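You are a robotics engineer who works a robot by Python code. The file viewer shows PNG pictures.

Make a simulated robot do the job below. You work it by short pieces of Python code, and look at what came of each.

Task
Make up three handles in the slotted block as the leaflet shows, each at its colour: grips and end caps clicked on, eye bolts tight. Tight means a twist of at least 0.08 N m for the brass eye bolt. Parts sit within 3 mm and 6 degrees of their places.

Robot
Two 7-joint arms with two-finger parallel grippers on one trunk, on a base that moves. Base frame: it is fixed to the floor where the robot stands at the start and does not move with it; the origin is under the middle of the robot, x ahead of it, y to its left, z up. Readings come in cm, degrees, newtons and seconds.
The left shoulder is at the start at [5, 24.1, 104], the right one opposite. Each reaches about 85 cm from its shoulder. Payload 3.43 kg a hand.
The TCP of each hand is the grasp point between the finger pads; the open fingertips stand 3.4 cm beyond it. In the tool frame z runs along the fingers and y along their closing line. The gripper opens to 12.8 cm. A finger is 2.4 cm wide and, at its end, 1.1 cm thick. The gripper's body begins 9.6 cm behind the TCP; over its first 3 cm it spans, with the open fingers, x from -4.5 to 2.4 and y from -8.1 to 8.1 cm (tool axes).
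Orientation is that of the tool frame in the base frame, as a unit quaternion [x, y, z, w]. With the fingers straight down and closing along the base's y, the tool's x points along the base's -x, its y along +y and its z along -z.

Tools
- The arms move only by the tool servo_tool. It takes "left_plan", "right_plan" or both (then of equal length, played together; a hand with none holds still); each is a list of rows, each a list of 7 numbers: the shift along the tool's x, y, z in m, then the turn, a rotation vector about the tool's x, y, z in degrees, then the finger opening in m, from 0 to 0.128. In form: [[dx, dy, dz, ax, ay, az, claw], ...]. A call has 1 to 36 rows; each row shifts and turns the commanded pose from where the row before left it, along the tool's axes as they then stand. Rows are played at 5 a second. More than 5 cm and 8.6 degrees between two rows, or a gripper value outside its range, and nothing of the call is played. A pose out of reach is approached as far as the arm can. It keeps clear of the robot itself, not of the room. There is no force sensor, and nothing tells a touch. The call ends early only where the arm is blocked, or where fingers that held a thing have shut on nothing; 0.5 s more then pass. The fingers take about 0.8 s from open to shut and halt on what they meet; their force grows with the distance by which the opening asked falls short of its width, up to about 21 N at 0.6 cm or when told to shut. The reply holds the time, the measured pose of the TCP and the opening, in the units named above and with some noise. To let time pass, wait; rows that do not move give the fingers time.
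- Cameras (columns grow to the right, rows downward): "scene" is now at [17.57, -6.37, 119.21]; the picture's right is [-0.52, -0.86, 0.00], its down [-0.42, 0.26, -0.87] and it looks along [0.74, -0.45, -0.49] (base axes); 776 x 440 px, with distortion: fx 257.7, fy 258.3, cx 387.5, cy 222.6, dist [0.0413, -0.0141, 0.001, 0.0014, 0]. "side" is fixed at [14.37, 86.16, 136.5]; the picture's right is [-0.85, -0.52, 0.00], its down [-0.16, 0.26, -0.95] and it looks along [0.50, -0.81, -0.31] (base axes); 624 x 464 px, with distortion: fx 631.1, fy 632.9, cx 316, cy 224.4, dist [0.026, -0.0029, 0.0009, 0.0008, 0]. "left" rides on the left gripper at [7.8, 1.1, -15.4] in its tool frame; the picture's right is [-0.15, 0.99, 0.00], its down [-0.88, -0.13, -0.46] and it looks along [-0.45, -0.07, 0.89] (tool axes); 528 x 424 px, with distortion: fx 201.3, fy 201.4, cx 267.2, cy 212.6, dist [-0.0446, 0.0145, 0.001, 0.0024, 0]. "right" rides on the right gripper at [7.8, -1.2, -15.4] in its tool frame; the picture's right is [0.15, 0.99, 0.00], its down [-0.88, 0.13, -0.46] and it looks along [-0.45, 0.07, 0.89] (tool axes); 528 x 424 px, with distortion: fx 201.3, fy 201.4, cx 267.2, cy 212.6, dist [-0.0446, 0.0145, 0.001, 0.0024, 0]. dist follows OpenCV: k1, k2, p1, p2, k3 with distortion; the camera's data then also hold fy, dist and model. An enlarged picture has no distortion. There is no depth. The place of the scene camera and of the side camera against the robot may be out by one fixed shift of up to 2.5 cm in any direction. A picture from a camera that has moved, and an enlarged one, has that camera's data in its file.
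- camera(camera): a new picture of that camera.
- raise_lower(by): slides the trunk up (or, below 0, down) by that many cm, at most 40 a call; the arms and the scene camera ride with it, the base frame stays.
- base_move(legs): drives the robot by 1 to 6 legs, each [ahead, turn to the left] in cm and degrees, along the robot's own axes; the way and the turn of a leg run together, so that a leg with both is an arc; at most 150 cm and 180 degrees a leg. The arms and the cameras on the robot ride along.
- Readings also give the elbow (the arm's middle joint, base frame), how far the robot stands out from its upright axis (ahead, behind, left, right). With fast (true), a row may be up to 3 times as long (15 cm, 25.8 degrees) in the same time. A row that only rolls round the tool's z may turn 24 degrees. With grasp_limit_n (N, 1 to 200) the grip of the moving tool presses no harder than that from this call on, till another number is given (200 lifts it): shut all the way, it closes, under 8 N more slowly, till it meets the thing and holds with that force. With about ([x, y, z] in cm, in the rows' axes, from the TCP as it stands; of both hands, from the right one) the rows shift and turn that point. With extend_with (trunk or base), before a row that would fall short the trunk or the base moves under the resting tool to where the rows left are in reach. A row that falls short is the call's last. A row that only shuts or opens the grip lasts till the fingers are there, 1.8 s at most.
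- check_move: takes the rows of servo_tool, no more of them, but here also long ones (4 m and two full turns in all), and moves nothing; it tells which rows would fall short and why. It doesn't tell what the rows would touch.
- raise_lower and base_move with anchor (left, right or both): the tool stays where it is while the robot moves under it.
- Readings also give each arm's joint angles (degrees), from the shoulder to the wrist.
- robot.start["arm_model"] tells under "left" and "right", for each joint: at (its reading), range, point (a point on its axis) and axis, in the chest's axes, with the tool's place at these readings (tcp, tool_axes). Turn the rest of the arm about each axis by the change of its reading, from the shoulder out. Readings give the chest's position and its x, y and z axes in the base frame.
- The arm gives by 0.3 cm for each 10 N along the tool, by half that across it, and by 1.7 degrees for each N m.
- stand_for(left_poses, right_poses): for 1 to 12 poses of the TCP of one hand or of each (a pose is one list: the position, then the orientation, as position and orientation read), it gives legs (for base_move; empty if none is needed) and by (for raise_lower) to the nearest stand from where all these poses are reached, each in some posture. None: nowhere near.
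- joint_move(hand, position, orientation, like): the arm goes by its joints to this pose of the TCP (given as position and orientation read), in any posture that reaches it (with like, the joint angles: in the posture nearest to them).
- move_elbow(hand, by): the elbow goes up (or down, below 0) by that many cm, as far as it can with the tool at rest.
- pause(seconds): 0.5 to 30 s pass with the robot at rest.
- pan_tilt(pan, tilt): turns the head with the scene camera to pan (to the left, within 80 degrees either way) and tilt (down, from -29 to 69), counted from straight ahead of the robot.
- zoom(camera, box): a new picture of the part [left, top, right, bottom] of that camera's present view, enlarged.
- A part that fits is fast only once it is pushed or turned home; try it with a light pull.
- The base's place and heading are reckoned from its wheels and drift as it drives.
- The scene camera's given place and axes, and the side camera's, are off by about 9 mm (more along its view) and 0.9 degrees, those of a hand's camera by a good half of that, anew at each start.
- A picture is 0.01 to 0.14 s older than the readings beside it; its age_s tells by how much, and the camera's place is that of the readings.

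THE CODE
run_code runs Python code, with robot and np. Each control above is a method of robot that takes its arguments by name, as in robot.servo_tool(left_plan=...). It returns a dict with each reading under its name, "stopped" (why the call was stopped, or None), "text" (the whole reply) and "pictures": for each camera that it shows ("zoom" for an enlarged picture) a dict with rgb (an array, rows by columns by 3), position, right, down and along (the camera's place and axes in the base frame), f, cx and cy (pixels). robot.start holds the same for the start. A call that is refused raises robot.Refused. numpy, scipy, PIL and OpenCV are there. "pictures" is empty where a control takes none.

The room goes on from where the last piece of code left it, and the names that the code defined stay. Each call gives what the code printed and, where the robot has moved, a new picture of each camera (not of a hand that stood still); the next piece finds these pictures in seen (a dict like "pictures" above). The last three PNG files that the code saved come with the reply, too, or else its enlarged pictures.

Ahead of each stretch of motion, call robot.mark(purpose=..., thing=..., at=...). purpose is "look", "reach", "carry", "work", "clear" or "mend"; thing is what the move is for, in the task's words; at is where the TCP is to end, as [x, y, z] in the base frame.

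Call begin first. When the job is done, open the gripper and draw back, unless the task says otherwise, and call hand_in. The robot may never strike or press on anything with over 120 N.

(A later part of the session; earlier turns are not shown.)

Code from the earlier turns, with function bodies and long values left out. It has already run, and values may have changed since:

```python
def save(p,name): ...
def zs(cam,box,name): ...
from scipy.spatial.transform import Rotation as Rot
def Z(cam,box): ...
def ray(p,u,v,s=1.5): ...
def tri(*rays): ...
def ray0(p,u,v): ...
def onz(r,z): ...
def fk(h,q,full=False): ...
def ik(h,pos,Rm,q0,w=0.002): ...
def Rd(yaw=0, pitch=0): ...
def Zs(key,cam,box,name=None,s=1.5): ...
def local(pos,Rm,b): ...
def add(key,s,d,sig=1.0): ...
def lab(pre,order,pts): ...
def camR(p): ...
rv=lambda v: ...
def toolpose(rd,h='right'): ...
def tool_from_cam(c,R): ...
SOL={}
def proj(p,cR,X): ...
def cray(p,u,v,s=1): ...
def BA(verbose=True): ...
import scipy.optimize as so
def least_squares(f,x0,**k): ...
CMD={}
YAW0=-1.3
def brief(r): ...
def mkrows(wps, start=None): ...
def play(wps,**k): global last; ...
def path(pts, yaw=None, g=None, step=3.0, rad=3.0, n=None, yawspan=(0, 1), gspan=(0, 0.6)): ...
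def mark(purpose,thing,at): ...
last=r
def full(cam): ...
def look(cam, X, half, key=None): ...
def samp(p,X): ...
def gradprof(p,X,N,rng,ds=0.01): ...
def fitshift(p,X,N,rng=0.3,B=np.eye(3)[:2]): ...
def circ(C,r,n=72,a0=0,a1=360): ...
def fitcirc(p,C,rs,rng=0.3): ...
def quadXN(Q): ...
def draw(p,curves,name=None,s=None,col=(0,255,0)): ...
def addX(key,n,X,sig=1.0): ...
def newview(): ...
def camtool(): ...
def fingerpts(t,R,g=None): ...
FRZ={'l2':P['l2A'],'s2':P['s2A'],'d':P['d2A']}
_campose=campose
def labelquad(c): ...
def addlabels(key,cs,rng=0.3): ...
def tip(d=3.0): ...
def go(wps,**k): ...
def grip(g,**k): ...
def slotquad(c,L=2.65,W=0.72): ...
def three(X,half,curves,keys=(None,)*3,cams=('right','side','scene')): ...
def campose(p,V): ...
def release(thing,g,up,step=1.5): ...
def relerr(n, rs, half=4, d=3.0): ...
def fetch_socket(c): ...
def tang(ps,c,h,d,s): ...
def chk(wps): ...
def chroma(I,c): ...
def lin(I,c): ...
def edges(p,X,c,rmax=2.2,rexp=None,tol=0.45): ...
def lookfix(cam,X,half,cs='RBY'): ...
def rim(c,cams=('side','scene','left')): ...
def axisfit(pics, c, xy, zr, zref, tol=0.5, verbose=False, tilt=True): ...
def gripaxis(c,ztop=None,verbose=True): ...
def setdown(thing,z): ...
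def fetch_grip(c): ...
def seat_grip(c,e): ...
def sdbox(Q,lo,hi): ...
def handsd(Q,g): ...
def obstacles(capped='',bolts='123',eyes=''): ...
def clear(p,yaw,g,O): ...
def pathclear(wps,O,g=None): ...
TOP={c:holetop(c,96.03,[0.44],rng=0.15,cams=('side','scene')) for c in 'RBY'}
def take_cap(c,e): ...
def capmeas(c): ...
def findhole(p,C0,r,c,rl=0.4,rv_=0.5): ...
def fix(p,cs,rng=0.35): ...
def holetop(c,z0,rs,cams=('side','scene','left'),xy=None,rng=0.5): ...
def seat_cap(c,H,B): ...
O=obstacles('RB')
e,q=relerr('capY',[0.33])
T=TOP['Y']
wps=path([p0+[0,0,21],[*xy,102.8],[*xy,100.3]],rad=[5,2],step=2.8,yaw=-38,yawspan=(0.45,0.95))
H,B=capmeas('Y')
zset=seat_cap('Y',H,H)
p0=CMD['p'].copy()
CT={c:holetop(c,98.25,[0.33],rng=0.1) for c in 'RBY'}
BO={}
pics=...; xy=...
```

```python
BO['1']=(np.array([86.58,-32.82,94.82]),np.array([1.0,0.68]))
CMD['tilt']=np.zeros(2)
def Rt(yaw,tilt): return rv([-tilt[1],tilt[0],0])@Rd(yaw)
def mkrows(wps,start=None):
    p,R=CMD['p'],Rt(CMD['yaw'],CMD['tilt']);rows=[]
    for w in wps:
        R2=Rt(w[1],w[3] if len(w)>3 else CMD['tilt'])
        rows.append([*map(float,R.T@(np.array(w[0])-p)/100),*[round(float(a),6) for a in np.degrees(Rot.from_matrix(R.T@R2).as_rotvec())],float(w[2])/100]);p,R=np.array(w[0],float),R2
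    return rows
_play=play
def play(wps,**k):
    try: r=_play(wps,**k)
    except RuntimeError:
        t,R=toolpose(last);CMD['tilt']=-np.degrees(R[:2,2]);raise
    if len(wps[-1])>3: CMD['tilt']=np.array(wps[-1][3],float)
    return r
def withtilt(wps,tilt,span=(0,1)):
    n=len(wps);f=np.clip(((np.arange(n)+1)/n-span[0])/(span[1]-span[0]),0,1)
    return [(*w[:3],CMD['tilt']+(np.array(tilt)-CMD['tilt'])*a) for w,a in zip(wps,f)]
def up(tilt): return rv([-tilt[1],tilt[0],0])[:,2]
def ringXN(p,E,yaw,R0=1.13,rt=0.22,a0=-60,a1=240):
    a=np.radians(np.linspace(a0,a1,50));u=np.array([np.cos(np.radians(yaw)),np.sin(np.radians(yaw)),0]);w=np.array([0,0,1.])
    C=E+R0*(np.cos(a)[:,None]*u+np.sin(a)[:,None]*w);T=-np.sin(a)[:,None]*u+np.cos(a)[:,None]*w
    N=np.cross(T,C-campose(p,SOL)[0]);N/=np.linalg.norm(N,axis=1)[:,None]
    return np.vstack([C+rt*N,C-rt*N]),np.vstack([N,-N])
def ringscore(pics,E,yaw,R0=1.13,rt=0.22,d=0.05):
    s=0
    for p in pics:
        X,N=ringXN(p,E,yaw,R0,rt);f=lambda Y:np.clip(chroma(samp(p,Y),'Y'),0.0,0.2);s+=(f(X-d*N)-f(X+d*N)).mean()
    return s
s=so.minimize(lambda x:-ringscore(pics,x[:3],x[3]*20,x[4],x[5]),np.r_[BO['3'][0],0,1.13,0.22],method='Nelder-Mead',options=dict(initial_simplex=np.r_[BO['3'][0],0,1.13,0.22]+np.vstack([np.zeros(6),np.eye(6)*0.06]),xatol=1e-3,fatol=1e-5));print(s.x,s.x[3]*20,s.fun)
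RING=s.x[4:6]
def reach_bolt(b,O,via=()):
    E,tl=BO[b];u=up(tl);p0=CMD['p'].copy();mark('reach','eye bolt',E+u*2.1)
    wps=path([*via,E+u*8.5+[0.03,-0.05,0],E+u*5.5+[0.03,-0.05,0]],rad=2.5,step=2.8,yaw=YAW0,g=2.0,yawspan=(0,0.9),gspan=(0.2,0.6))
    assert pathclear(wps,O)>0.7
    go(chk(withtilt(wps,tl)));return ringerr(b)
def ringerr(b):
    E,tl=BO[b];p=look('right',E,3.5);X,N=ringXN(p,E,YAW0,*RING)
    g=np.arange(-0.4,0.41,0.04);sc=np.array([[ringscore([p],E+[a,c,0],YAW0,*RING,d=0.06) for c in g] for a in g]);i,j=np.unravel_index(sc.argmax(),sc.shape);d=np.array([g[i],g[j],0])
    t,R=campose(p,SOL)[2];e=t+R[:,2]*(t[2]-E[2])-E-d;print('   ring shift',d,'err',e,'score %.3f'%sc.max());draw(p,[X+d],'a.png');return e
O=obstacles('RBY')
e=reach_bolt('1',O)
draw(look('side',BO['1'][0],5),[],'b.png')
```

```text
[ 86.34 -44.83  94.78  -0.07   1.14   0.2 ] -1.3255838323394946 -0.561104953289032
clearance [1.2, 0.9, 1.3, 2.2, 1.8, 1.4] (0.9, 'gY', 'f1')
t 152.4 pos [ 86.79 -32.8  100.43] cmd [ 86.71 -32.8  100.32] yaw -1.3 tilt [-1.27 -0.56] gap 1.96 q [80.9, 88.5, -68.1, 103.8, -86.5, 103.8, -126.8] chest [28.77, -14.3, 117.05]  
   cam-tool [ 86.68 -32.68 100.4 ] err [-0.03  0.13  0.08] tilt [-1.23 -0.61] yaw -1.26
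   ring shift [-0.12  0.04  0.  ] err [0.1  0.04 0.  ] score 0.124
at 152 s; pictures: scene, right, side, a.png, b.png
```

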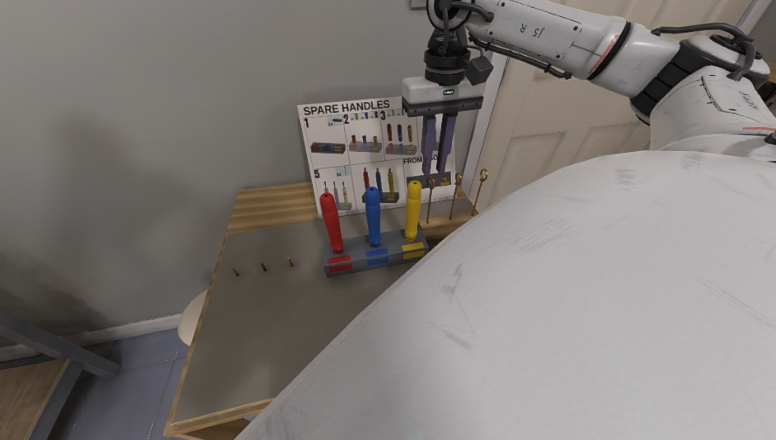

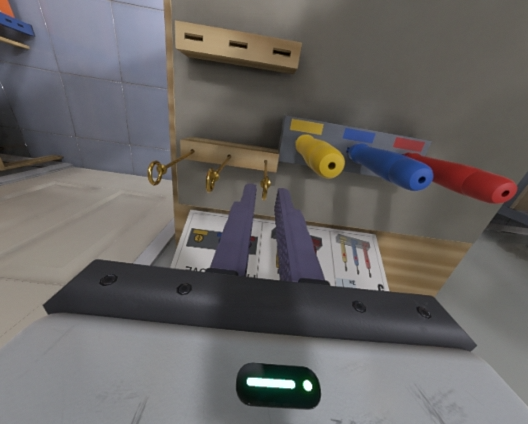

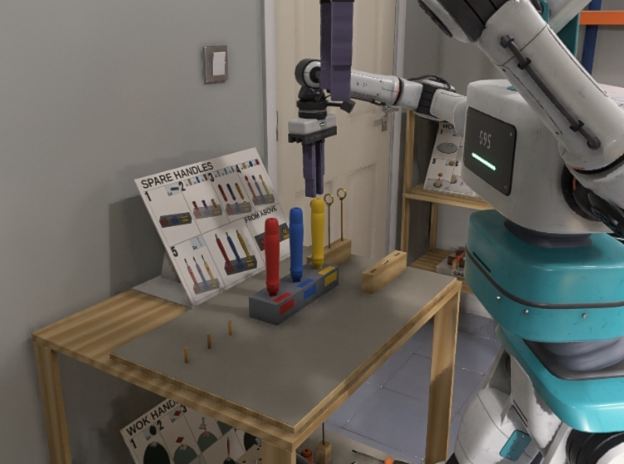

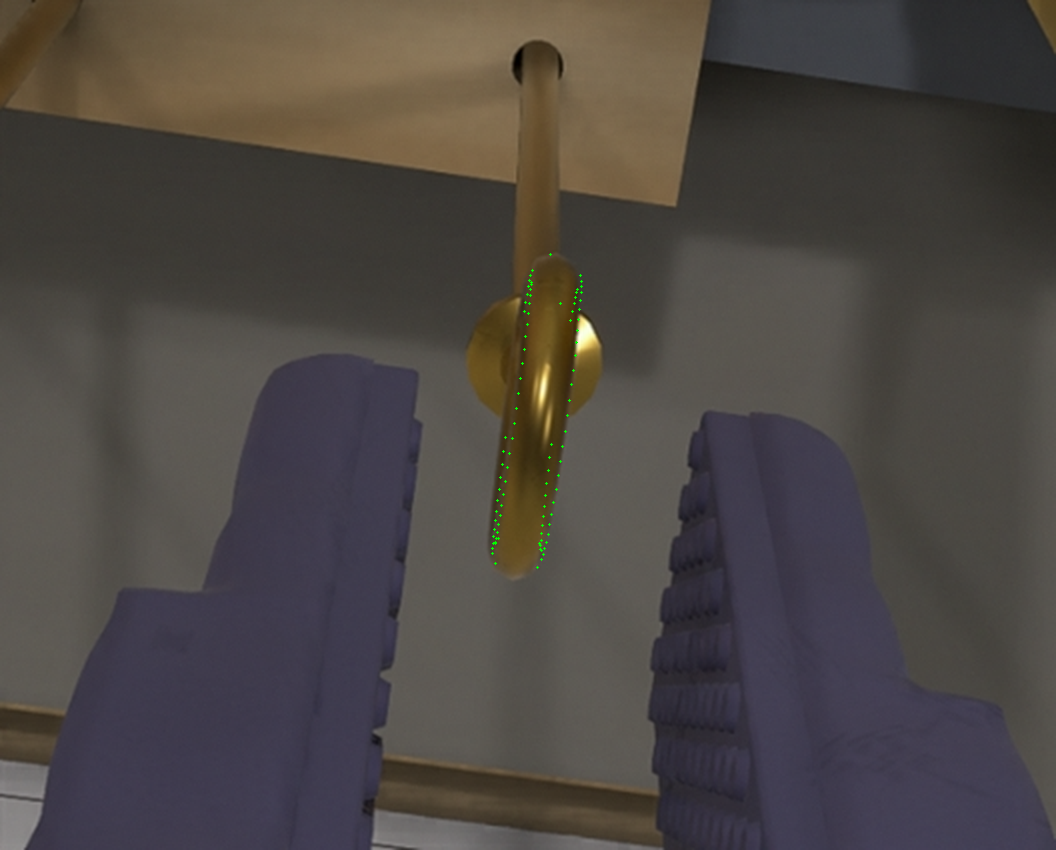

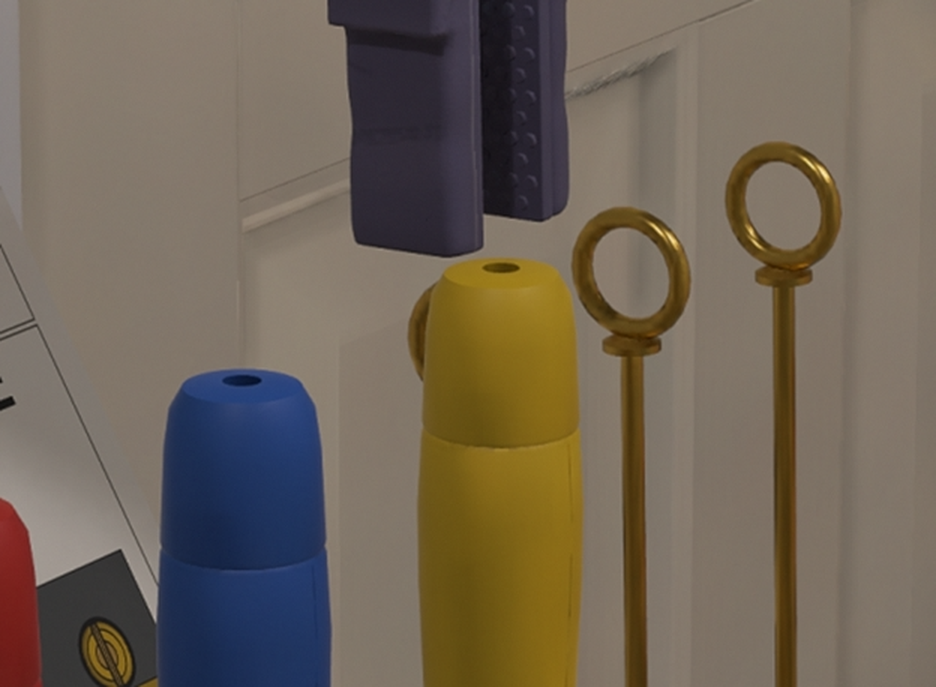

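```python
E,tl=BO['1'];u=up(tl)
for c,yw in [('R',40),('R',0),('Y',30),('Y',0)]:
    wps=withtilt(path([E+u*2.15,E+u*25,[*CT[c][:2],120],[*CT[c][:2],118.4],[*CT[c][:2],102]],rad=[.1,3,1.5,.1],step=3,yaw=yw,yawspan=(0.3,0.7)),[0,0],(0.3,0.7))
    print(c,yw,robot.check_move(right_plan=mkrows(wps))['text'])
b=(28.78,-14.35,117.05,36.15)
for dz in (0,5):
  q=np.array(last['right_joint angles'])
  for pos in [[86.6,-32.8,110],[86.6,-32.8,120],[83,-10.4,120],[82.6,-27.4,120],[86.3,-44.8,120]]:
    q,er=ik('right',*local(np.array(pos)-[0,0,dz],Rd(0),b),q);print(dz,pos,q.round(0),round(er,2))
```

```text
R 40 every row is in reach
R 0 every row is in reach
Y 30 every row is in reach
Y 0 every row is in reach
0 [86.6, -32.8, 110] [ 137.   83. -111.   98.  -81.  115. -128.] 0.01
0 [86.6, -32.8, 120] [ 170.   66. -143.   85.  -66.  115. -134.] 0.0
0 [83, -10.4, 120] [ 148.   37. -132.   80.  -48.   98. -115.] 0.0
0 [82.6, -27.4, 120] [ 166.   64. -137.   94.  -61.  113. -121.] 0.0
0 [86.3, -44.8, 120] [ 170.   70. -147.   69.  -78.  115. -154.] 7.07
5 [86.6, -32.8, 110] [  86.   87.  -64.  103.  -85.  111. -127.] 0.0
5 [86.6, -32.8, 120] [ 162.   75. -135.   92.  -73.  115. -130.] 0.0
5 [83, -10.4, 120] [ 141.   44. -125.   88.  -56.   95. -109.] 0.0
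5 [82.6, -27.4, 120] [ 155.   73. -126.  101.  -68.  113. -116.] 0.0
5 [86.3, -44.8, 120] [ 170.   77. -147.   76.  -82.  115. -151.] 6.29
at 152 s; pictures: scene, side
```

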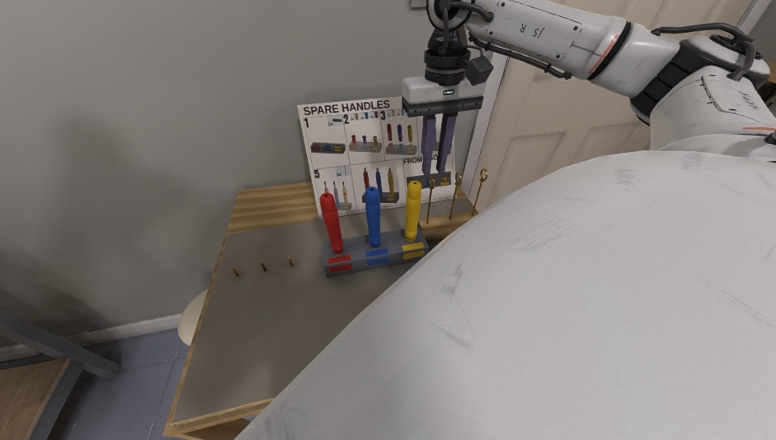

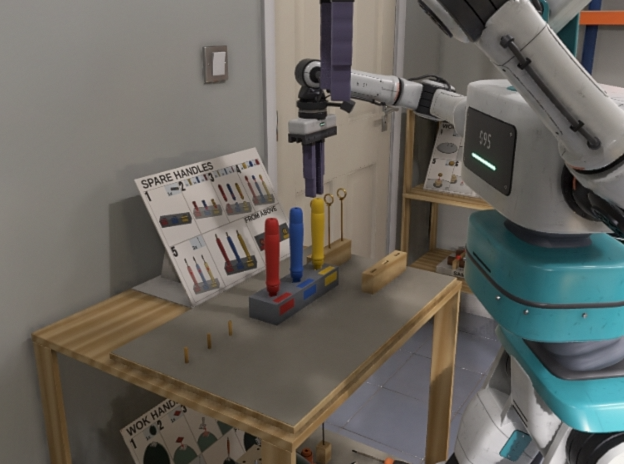

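```python
def take_bolt(b,e):
    E,tl=BO[b];u=up(tl);p0=CMD['p']
    go(path([p0-[e[0],e[1],0]-u*(p0[2]-96.95)],step=1.5))
    r=grip(0);return r
r=take_bolt('1',np.array([0.04,0.04]))
draw(look('right',BO['1'][0],3.5),[],'a.png')
assert 0.05<r['right_finger_gap']<0.6
mark('carry','eye bolt',[*CT['R'][:2],102.5])
z0=full('scene')['position'][2]
last=robot.raise_lower(by=5.5);newview();print(last['text'])
CMD['p']=CMD['p']+[0,0,5.5];print(CMD,camtool()[0],full('scene')['position'][2]-z0)
def campose(p,V):
    if p['view'] in FRZ:
        f=FRZ[p['view']];c,R,tool=_campose(f,V);c=c+np.array([0,0,p['position'][2]-f['position'][2]])
    else: c,R,tool=_campose(p,V)
    if 'dc' in p:
        c=c+p['dc']
        if tool: tool=(tool[0]+p['dc'],tool[1])
    return c,R,tool
for c in 'RBY': holetop(c,98.25,[0.33],rng=0.1)
draw(look('scene',BO['1'][0]-[0,0,3],11),[CMD['p']-up(CMD['tilt'])*z for z in range(0,21)],'b.png')
```

```text
t 153.7 pos [ 86.57 -32.83  96.93] cmd [ 86.61 -32.88  96.95] yaw -1.3 tilt [-1.27 -0.67] gap 1.96 q [77.1, 89.8, -70.6, 105.2, -87.7, 97.5, -126.9] chest [28.76, -14.31, 117.05]  
   cam-tool [ 86.7  -32.69  96.94] err [ 0.1   0.2  -0.01] tilt [-1.19 -0.71] yaw -1.28
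t 154.5 pos [ 86.61 -32.84  97.15] cmd [ 86.61 -32.88  96.95] yaw -1.3 tilt [-1.27 -0.67] gap 0.38 q [77.2, 89.8, -70.5, 105.2, -87.7, 97.7, -126.9] chest [28.76, -14.31, 117.05]  
   cam-tool [ 86.65 -32.84  97.12] err [0.04 0.04 0.17] tilt [-1.29 -0.75] yaw -1.30
t: 155.8
left_position: [58.15, 8.73, 134.29]
left_orientation: [-0.312, 0.95, -0.001, 0.0]
left_finger_gap: 12.83
left_joint angles: [133.3, 7.6, -83.1, 67.4, -51.8, 115.1, -108.5]
left_elbow: [35.56, 22.85, 143.96]
right_position: [86.74, -32.84, 102.45]
right_orientation: [0.011, 1.0, -0.006, -0.011]
right_finger_gap: 0.38
right_joint angles: [78.6, 89.8, -72.2, 105.3, -87.8, 97.5, -127.0]
right_elbow: [66.72, -54.94, 122.91]
trunk travel left (down, up): [-39.7, 0.4]
robot x, y, heading: [28.74, -14.83, 36.1]
stands out: [42.0, 28.0, 32.7, 60.6]
chest position: [28.8, -14.32, 122.54]
chest axes: [[0.8074, 0.59, -0.0002], [-0.59, 0.8074, 0.0002], [0.0003, 0.0, 1.0]]
head pan, tilt: [-50.0, 44.9]
{'p': array([ 86.61, -32.88, 102.45]), 'yaw': np.float64(-1.2999999999999972), 'g': 0, 'tilt': array([1.  , 0.68])} [ 86.55 -32.79 102.51] 5.5
   top R [ 82.96 -10.48  98.25] [0.01 0.04 0.04] [20.  25.6 26. ]
   top B [ 82.74 -18.95  98.25] [0.03 0.03 0.04] [16.1 20.3 21.4]
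   top Y [ 82.61 -27.45  98.23] [0.01 0.02 0.02] [18.8 25.  27.5]
at 156 s; pictures: scene, right, left, side, a.png, b.png
```

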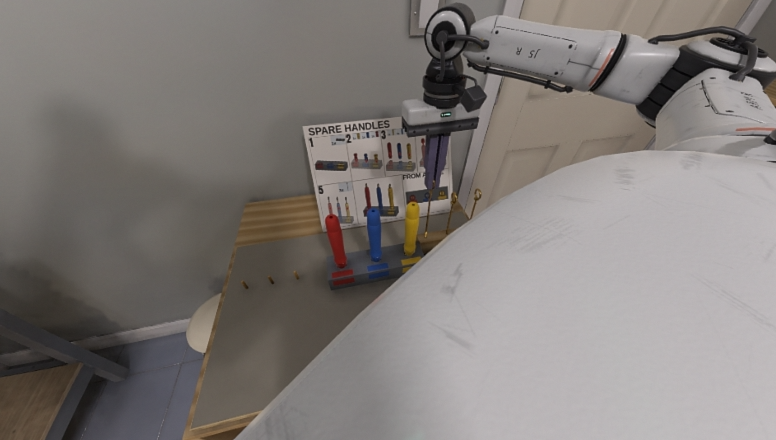

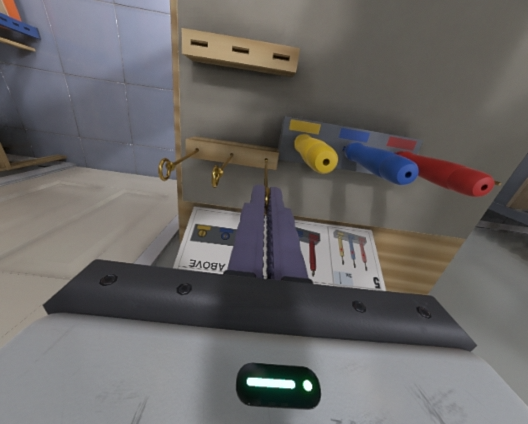

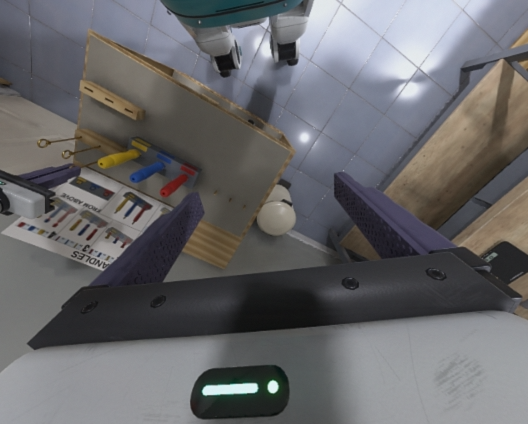

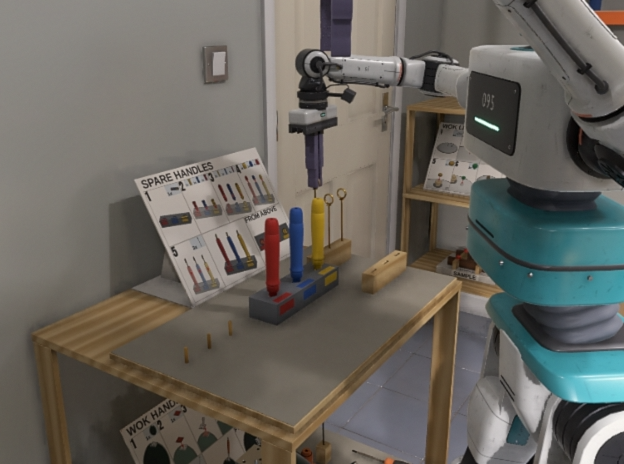

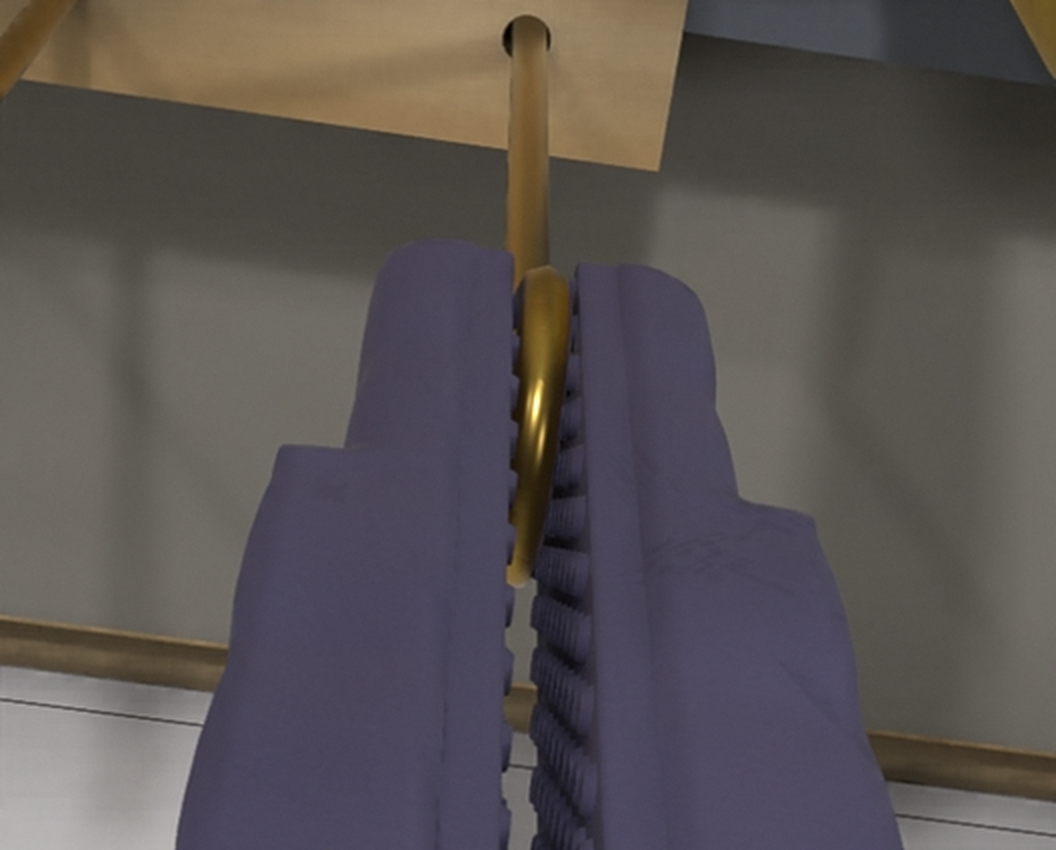

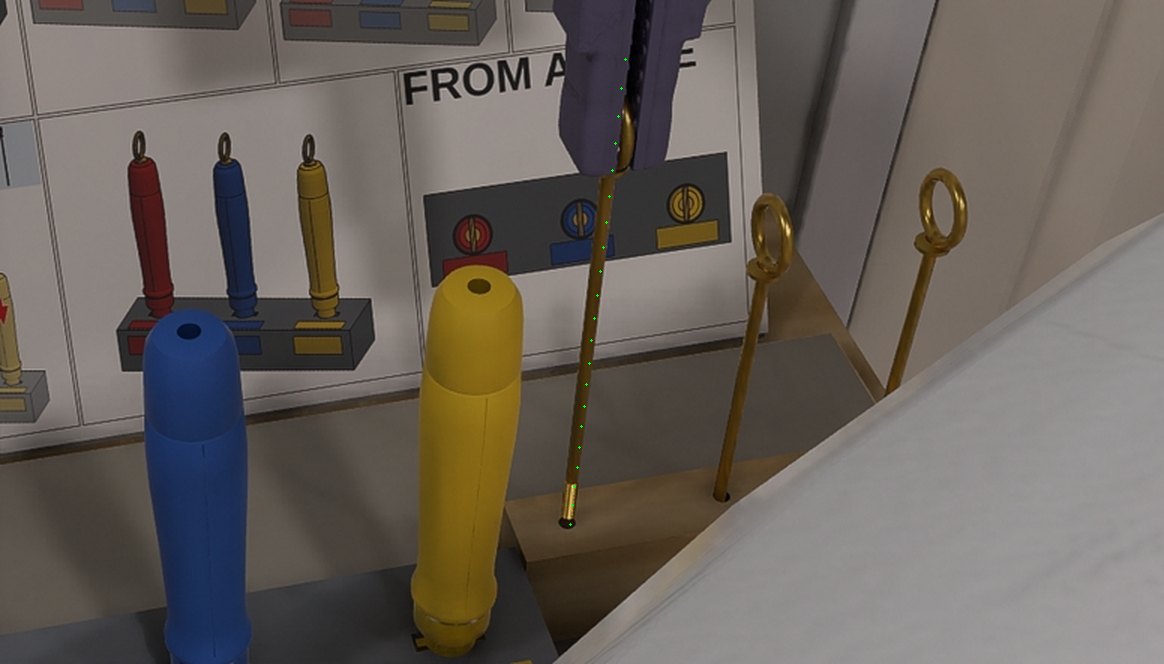

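```python
def shankclear(wps):
    m=9;p=CMD['p']
    for w in wps:
        for f in(.25,.5,.75,1):
            q=p+(w[0]-p)*f
            for c in 'RBY': m=min(m,max(np.linalg.norm(q[:2]-CT[c][:2])-1.75,q[2]-19.65-CT[c][2]))
        p=w[0]
    return m
def boltmeas(c,verbose=True):
    zt=CMD['p'][2]-19.6;z0=max(zt,CT[c][2])
    pics=[lookfix(cam,np.array([*CT[c][:2],z0+5.5]),8,'B' if c=='Y' else c) for cam in('side','scene','left')]
    zs_=[z for z in np.arange(z0+2.5,min(z0+12,CMD['p'][2]-5),1.0)]
    xy,tl=axisfit(pics,'Y',CT[c][:2],[(z,0.215) for z in zs_],zt,tol=0.45,verbose=verbose)
    print('   tip err',xy-CT[c][:2])
    for cam,n in zip(('left','side','scene'),'abc'):
        draw(lookfix(cam,CT[c]+[0,0,1],2.5,'B' if c=='Y' else c),[circ(CT[c],0.33,12)[0]]+[np.r_[xy,zt]+up(tl)*z for z in range(5)],n+'.png')
    return xy-CT[c][:2],tl
T=CT['R'];p0=CMD['p'].copy()
wps=withtilt(path([p0+[0.05,0.03,4],[88.5,-24,112],[88,-14,120.3],[*T[:2],120.3],[*T[:2],118.55]],rad=[2,5,2.5,1.2],step=2.8,yaw=55,yawspan=(0.15,0.9)),[0,0],(0.15,0.7))
print(shankclear(wps));assert shankclear(wps)>0.5
go(chk(wps))
e,tl=boltmeas('R')
```

```text
0.6431271383768546
t 159.1 pos [ 82.9  -10.46 118.74] cmd [ 82.93 -10.47 118.55] yaw 54.8 tilt [0. 0.] gap 0.38 q [118.8, 50.0, -94.3, 90.4, -70.9, 107.4, -156.1] chest [28.78, -14.33, 122.51]  
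   cam-tool [ 82.78 -10.32 118.67] err [-0.15  0.15  0.12] tilt [-0.12 -0.07] yaw 54.77
     side 0.12/0.21 0.28/0.38x 0.26/0.36x 0.10/0.22 0.10/0.21 0.10/0.22 0.09/0.22 0.09/0.22 0.09/0.21 0.09/0.21
     scene 0.15/0.20 0.14/0.21 0.14/0.21 0.14/0.21 0.14/0.21 0.13/0.21 0.13/0.21 0.13/0.21 0.13/0.21 0.13/0.21
     left 0.15/0.16 0.15/0.17 0.14/0.19 0.12/0.21 0.14/0.19 0.13/0.19 0.13/0.19 0.14/0.21 0.12/0.21 0.11/0.22
   axis [ 82.97 -10.32] tilt [-0.14 -0.13] n 28 rms 0.005 cond 52
   tip err [0.04 0.15]
at 159 s; pictures: scene, right, side, a.png, b.png, c.png
```

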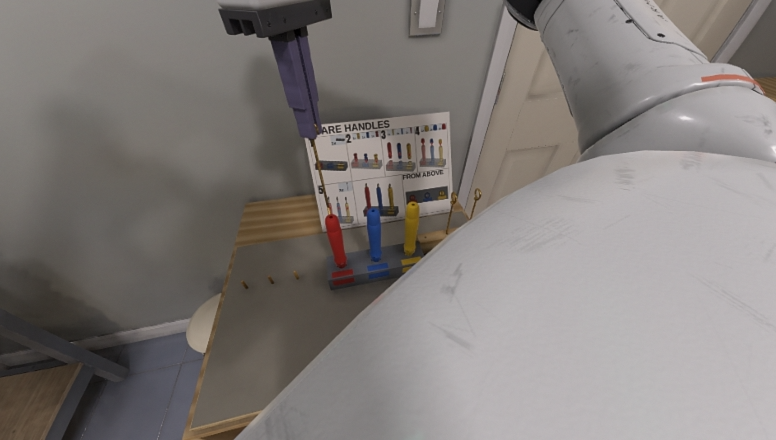

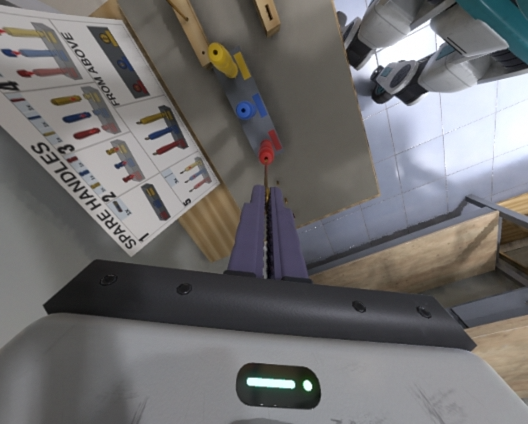

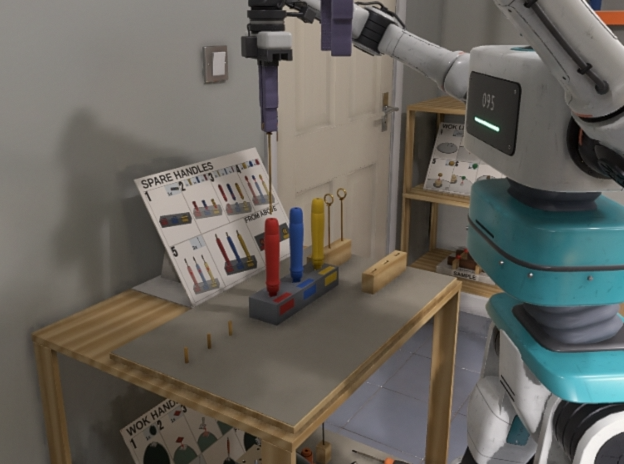

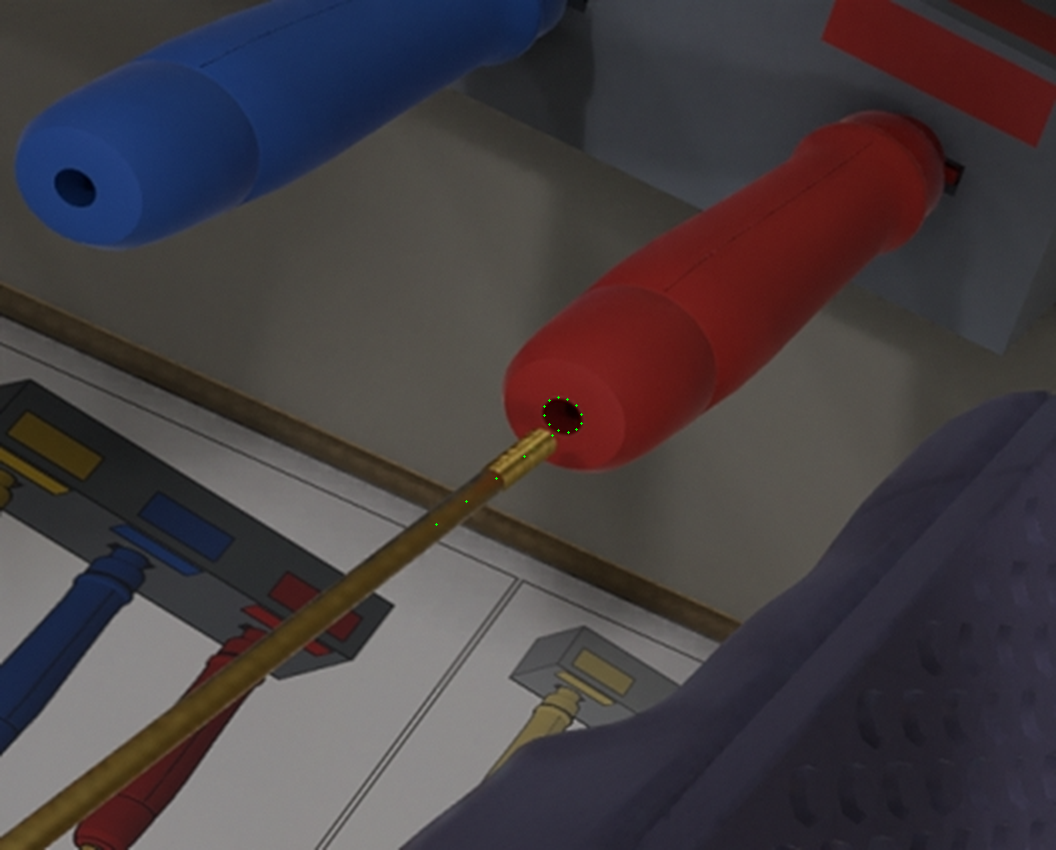

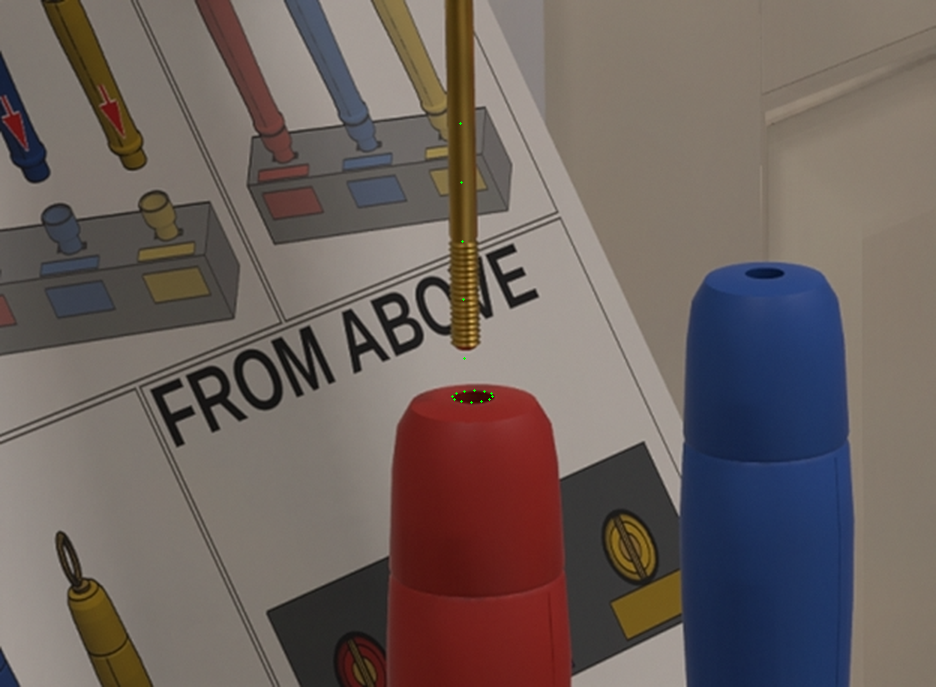

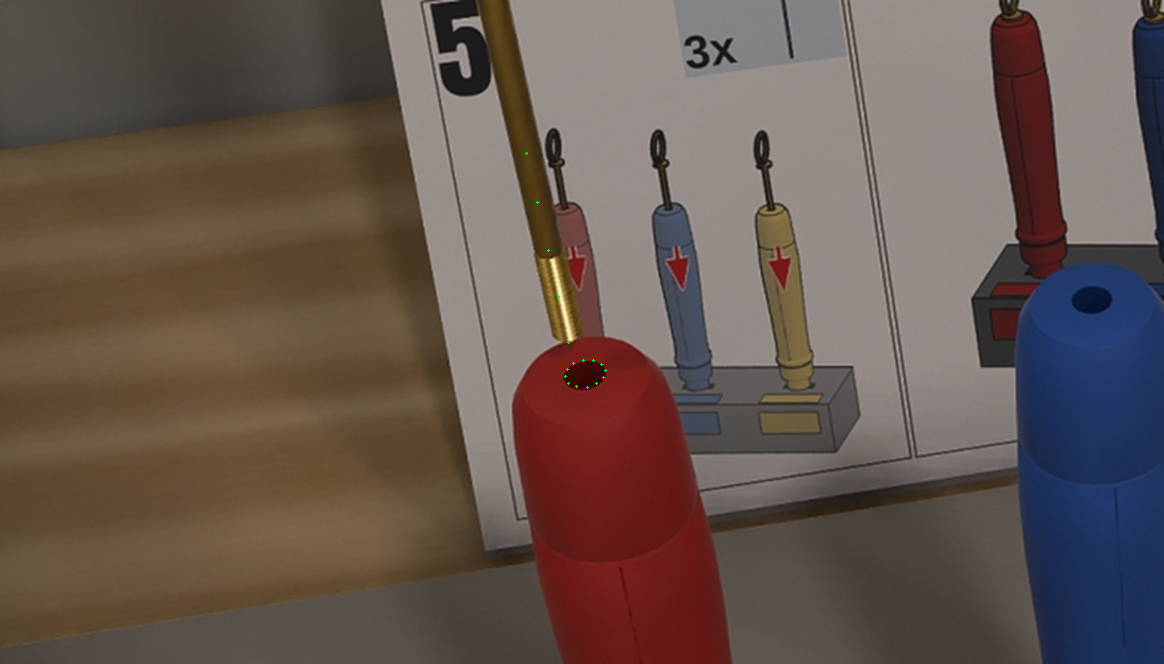

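```python
CT['R']=np.array([82.95,-10.48,98.25])
go(path([CMD['p']+[-0.02,-0.14,-0.62]],n=2))
e,tl=boltmeas('R',False)
if np.linalg.norm(e)<0.12:
    p0=CMD['p']-[e[0]*0.7,e[1]*0.7,0]
    go(path([p0-[0,0,0.1],p0-[0,0,0.9]],n=4,rad=0.05))
    e,tl=boltmeas('R',False)
```

```text
t 159.8 pos [ 82.95 -10.53 118.04] cmd [ 82.91 -10.61 117.93] yaw 54.8 tilt [-0.05 -0.15] gap 0.38 q [118.1, 50.6, -94.5, 91.2, -71.4, 106.8, -156.0] chest [28.78, -14.31, 122.51]  
   cam-tool [ 82.98 -10.41 118.02] err [0.06 0.2  0.09] tilt [-0.11 -0.03] yaw 54.83
   axis [ 83.02 -10.46] tilt [ 0.   -0.11] n 28 rms 0.006 cond 52
   tip err [0.07 0.02]
t 161.1 pos [ 82.88 -10.52 117.19] cmd [ 82.86 -10.62 117.03] yaw 54.8 tilt [0. 0.] gap 0.38 q [117.2, 51.2, -94.6, 92.5, -71.9, 105.8, -155.5] chest [28.77, -14.32, 122.51]  
   cam-tool [ 82.79 -10.43 117.1 ] err [-0.07  0.19  0.07] tilt [-0.13 -0.02] yaw 54.81
   axis [ 82.91 -10.45] tilt [-0.12 -0.17] n 28 rms 0.006 cond 63
   tip err [-0.04  0.03]
at 161 s; pictures: scene, right, side, a.png, b.png, c.png
```

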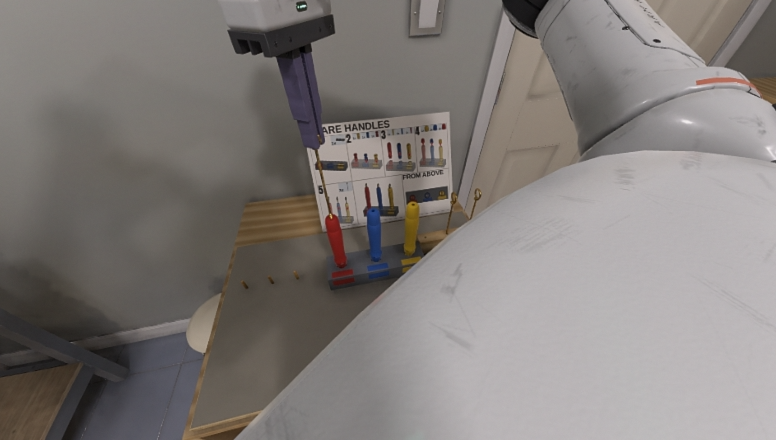

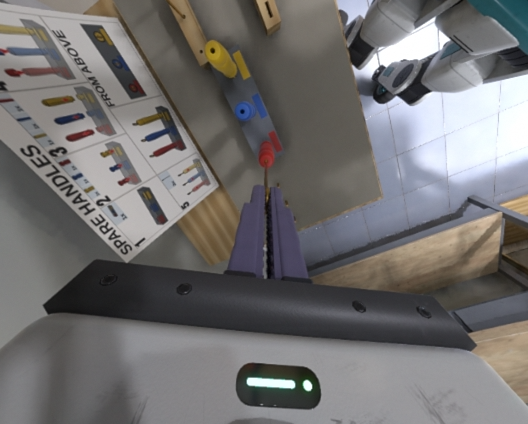

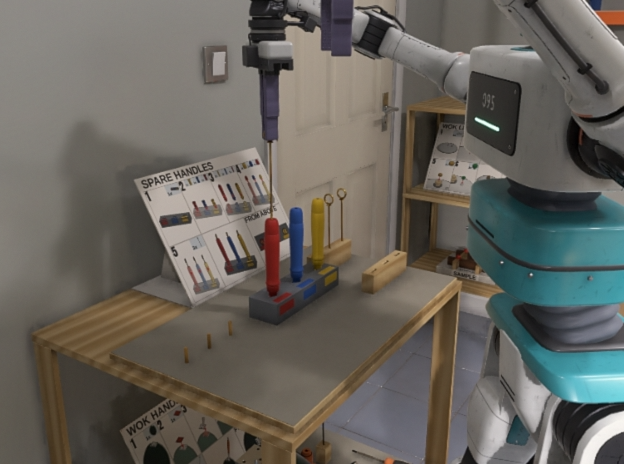

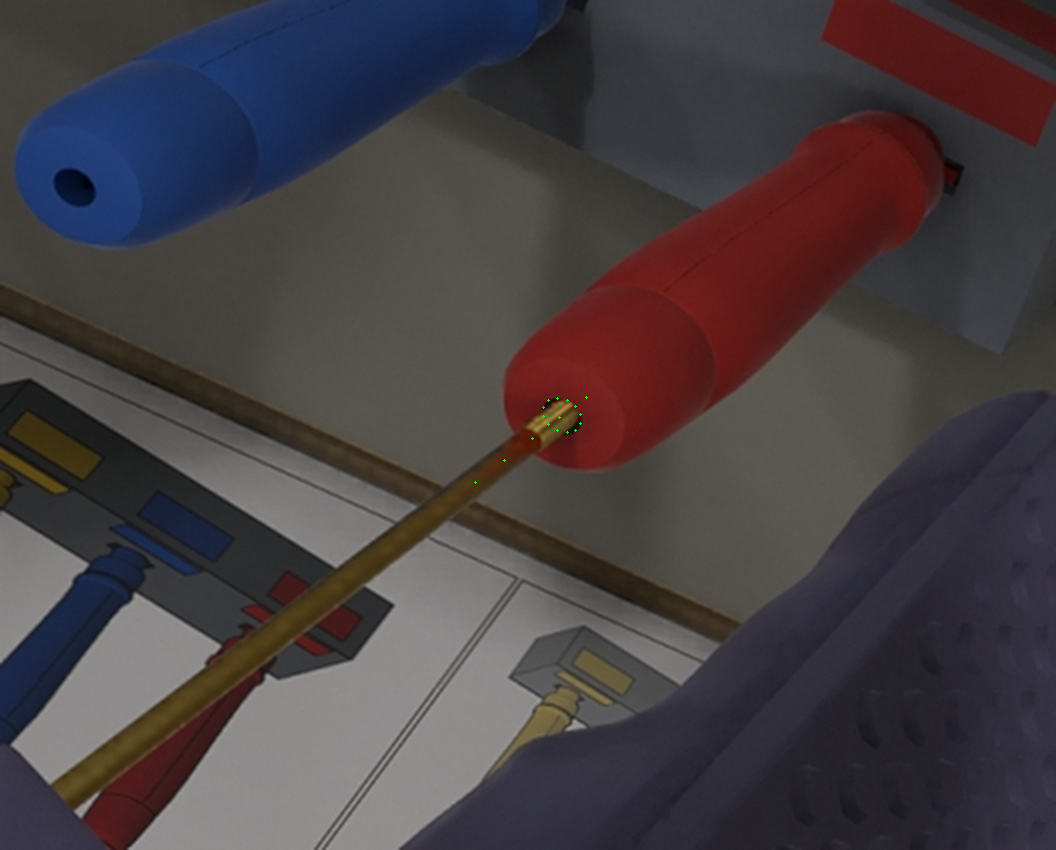

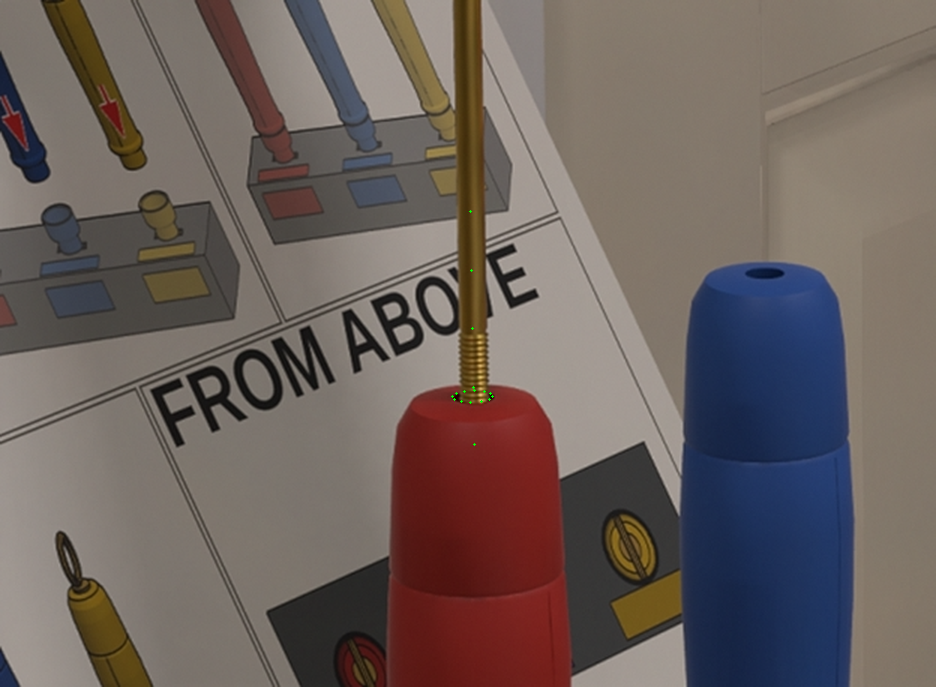

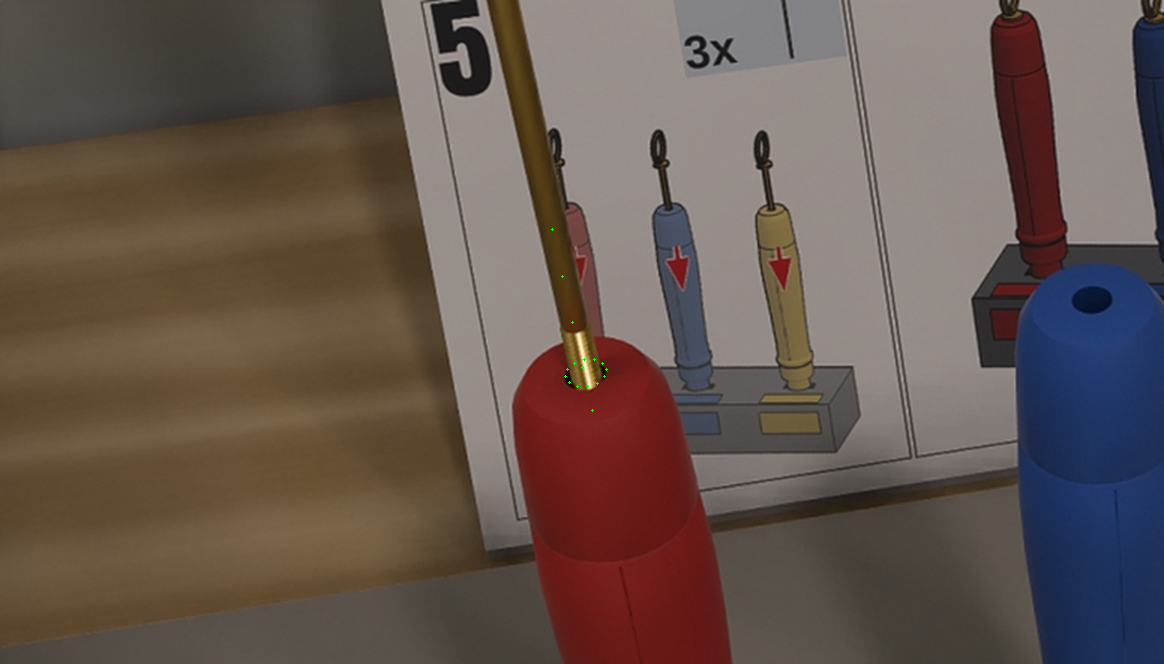

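```python
p0=CMD['p']+[0.04,0,0]
go(chk(path([[p0[0],p0[1],103.3]],step=1.4)))
def eyeview(c,half=2.5):
    out=[]
    for cam,n in zip(('left','side','scene'),'abc'):
        p=lookfix(cam,CT[c]+[0,0,1],half,'B' if c=='Y' else c);draw(p,[CT[c]+[0,0,z] for z in np.arange(0,2.1,0.5)],n+'.png');out.append(p)
    return out
ps=eyeview('R')
```

```text
t 163.8 pos [ 82.8  -10.61 103.42] cmd [ 82.9  -10.62 103.3 ] yaw 54.8 tilt [0. 0.] gap 0.38 q [104.8, 56.0, -101.0, 102.2, -81.6, 89.6, -153.3] chest [28.79, -14.43, 122.5]  
   cam-tool [ 82.74 -10.49 103.47] err [-0.16  0.13  0.17] tilt [-0.03 -0.08] yaw 54.80
at 164 s; pictures: scene, right, side, a.png, b.png, c.png
```

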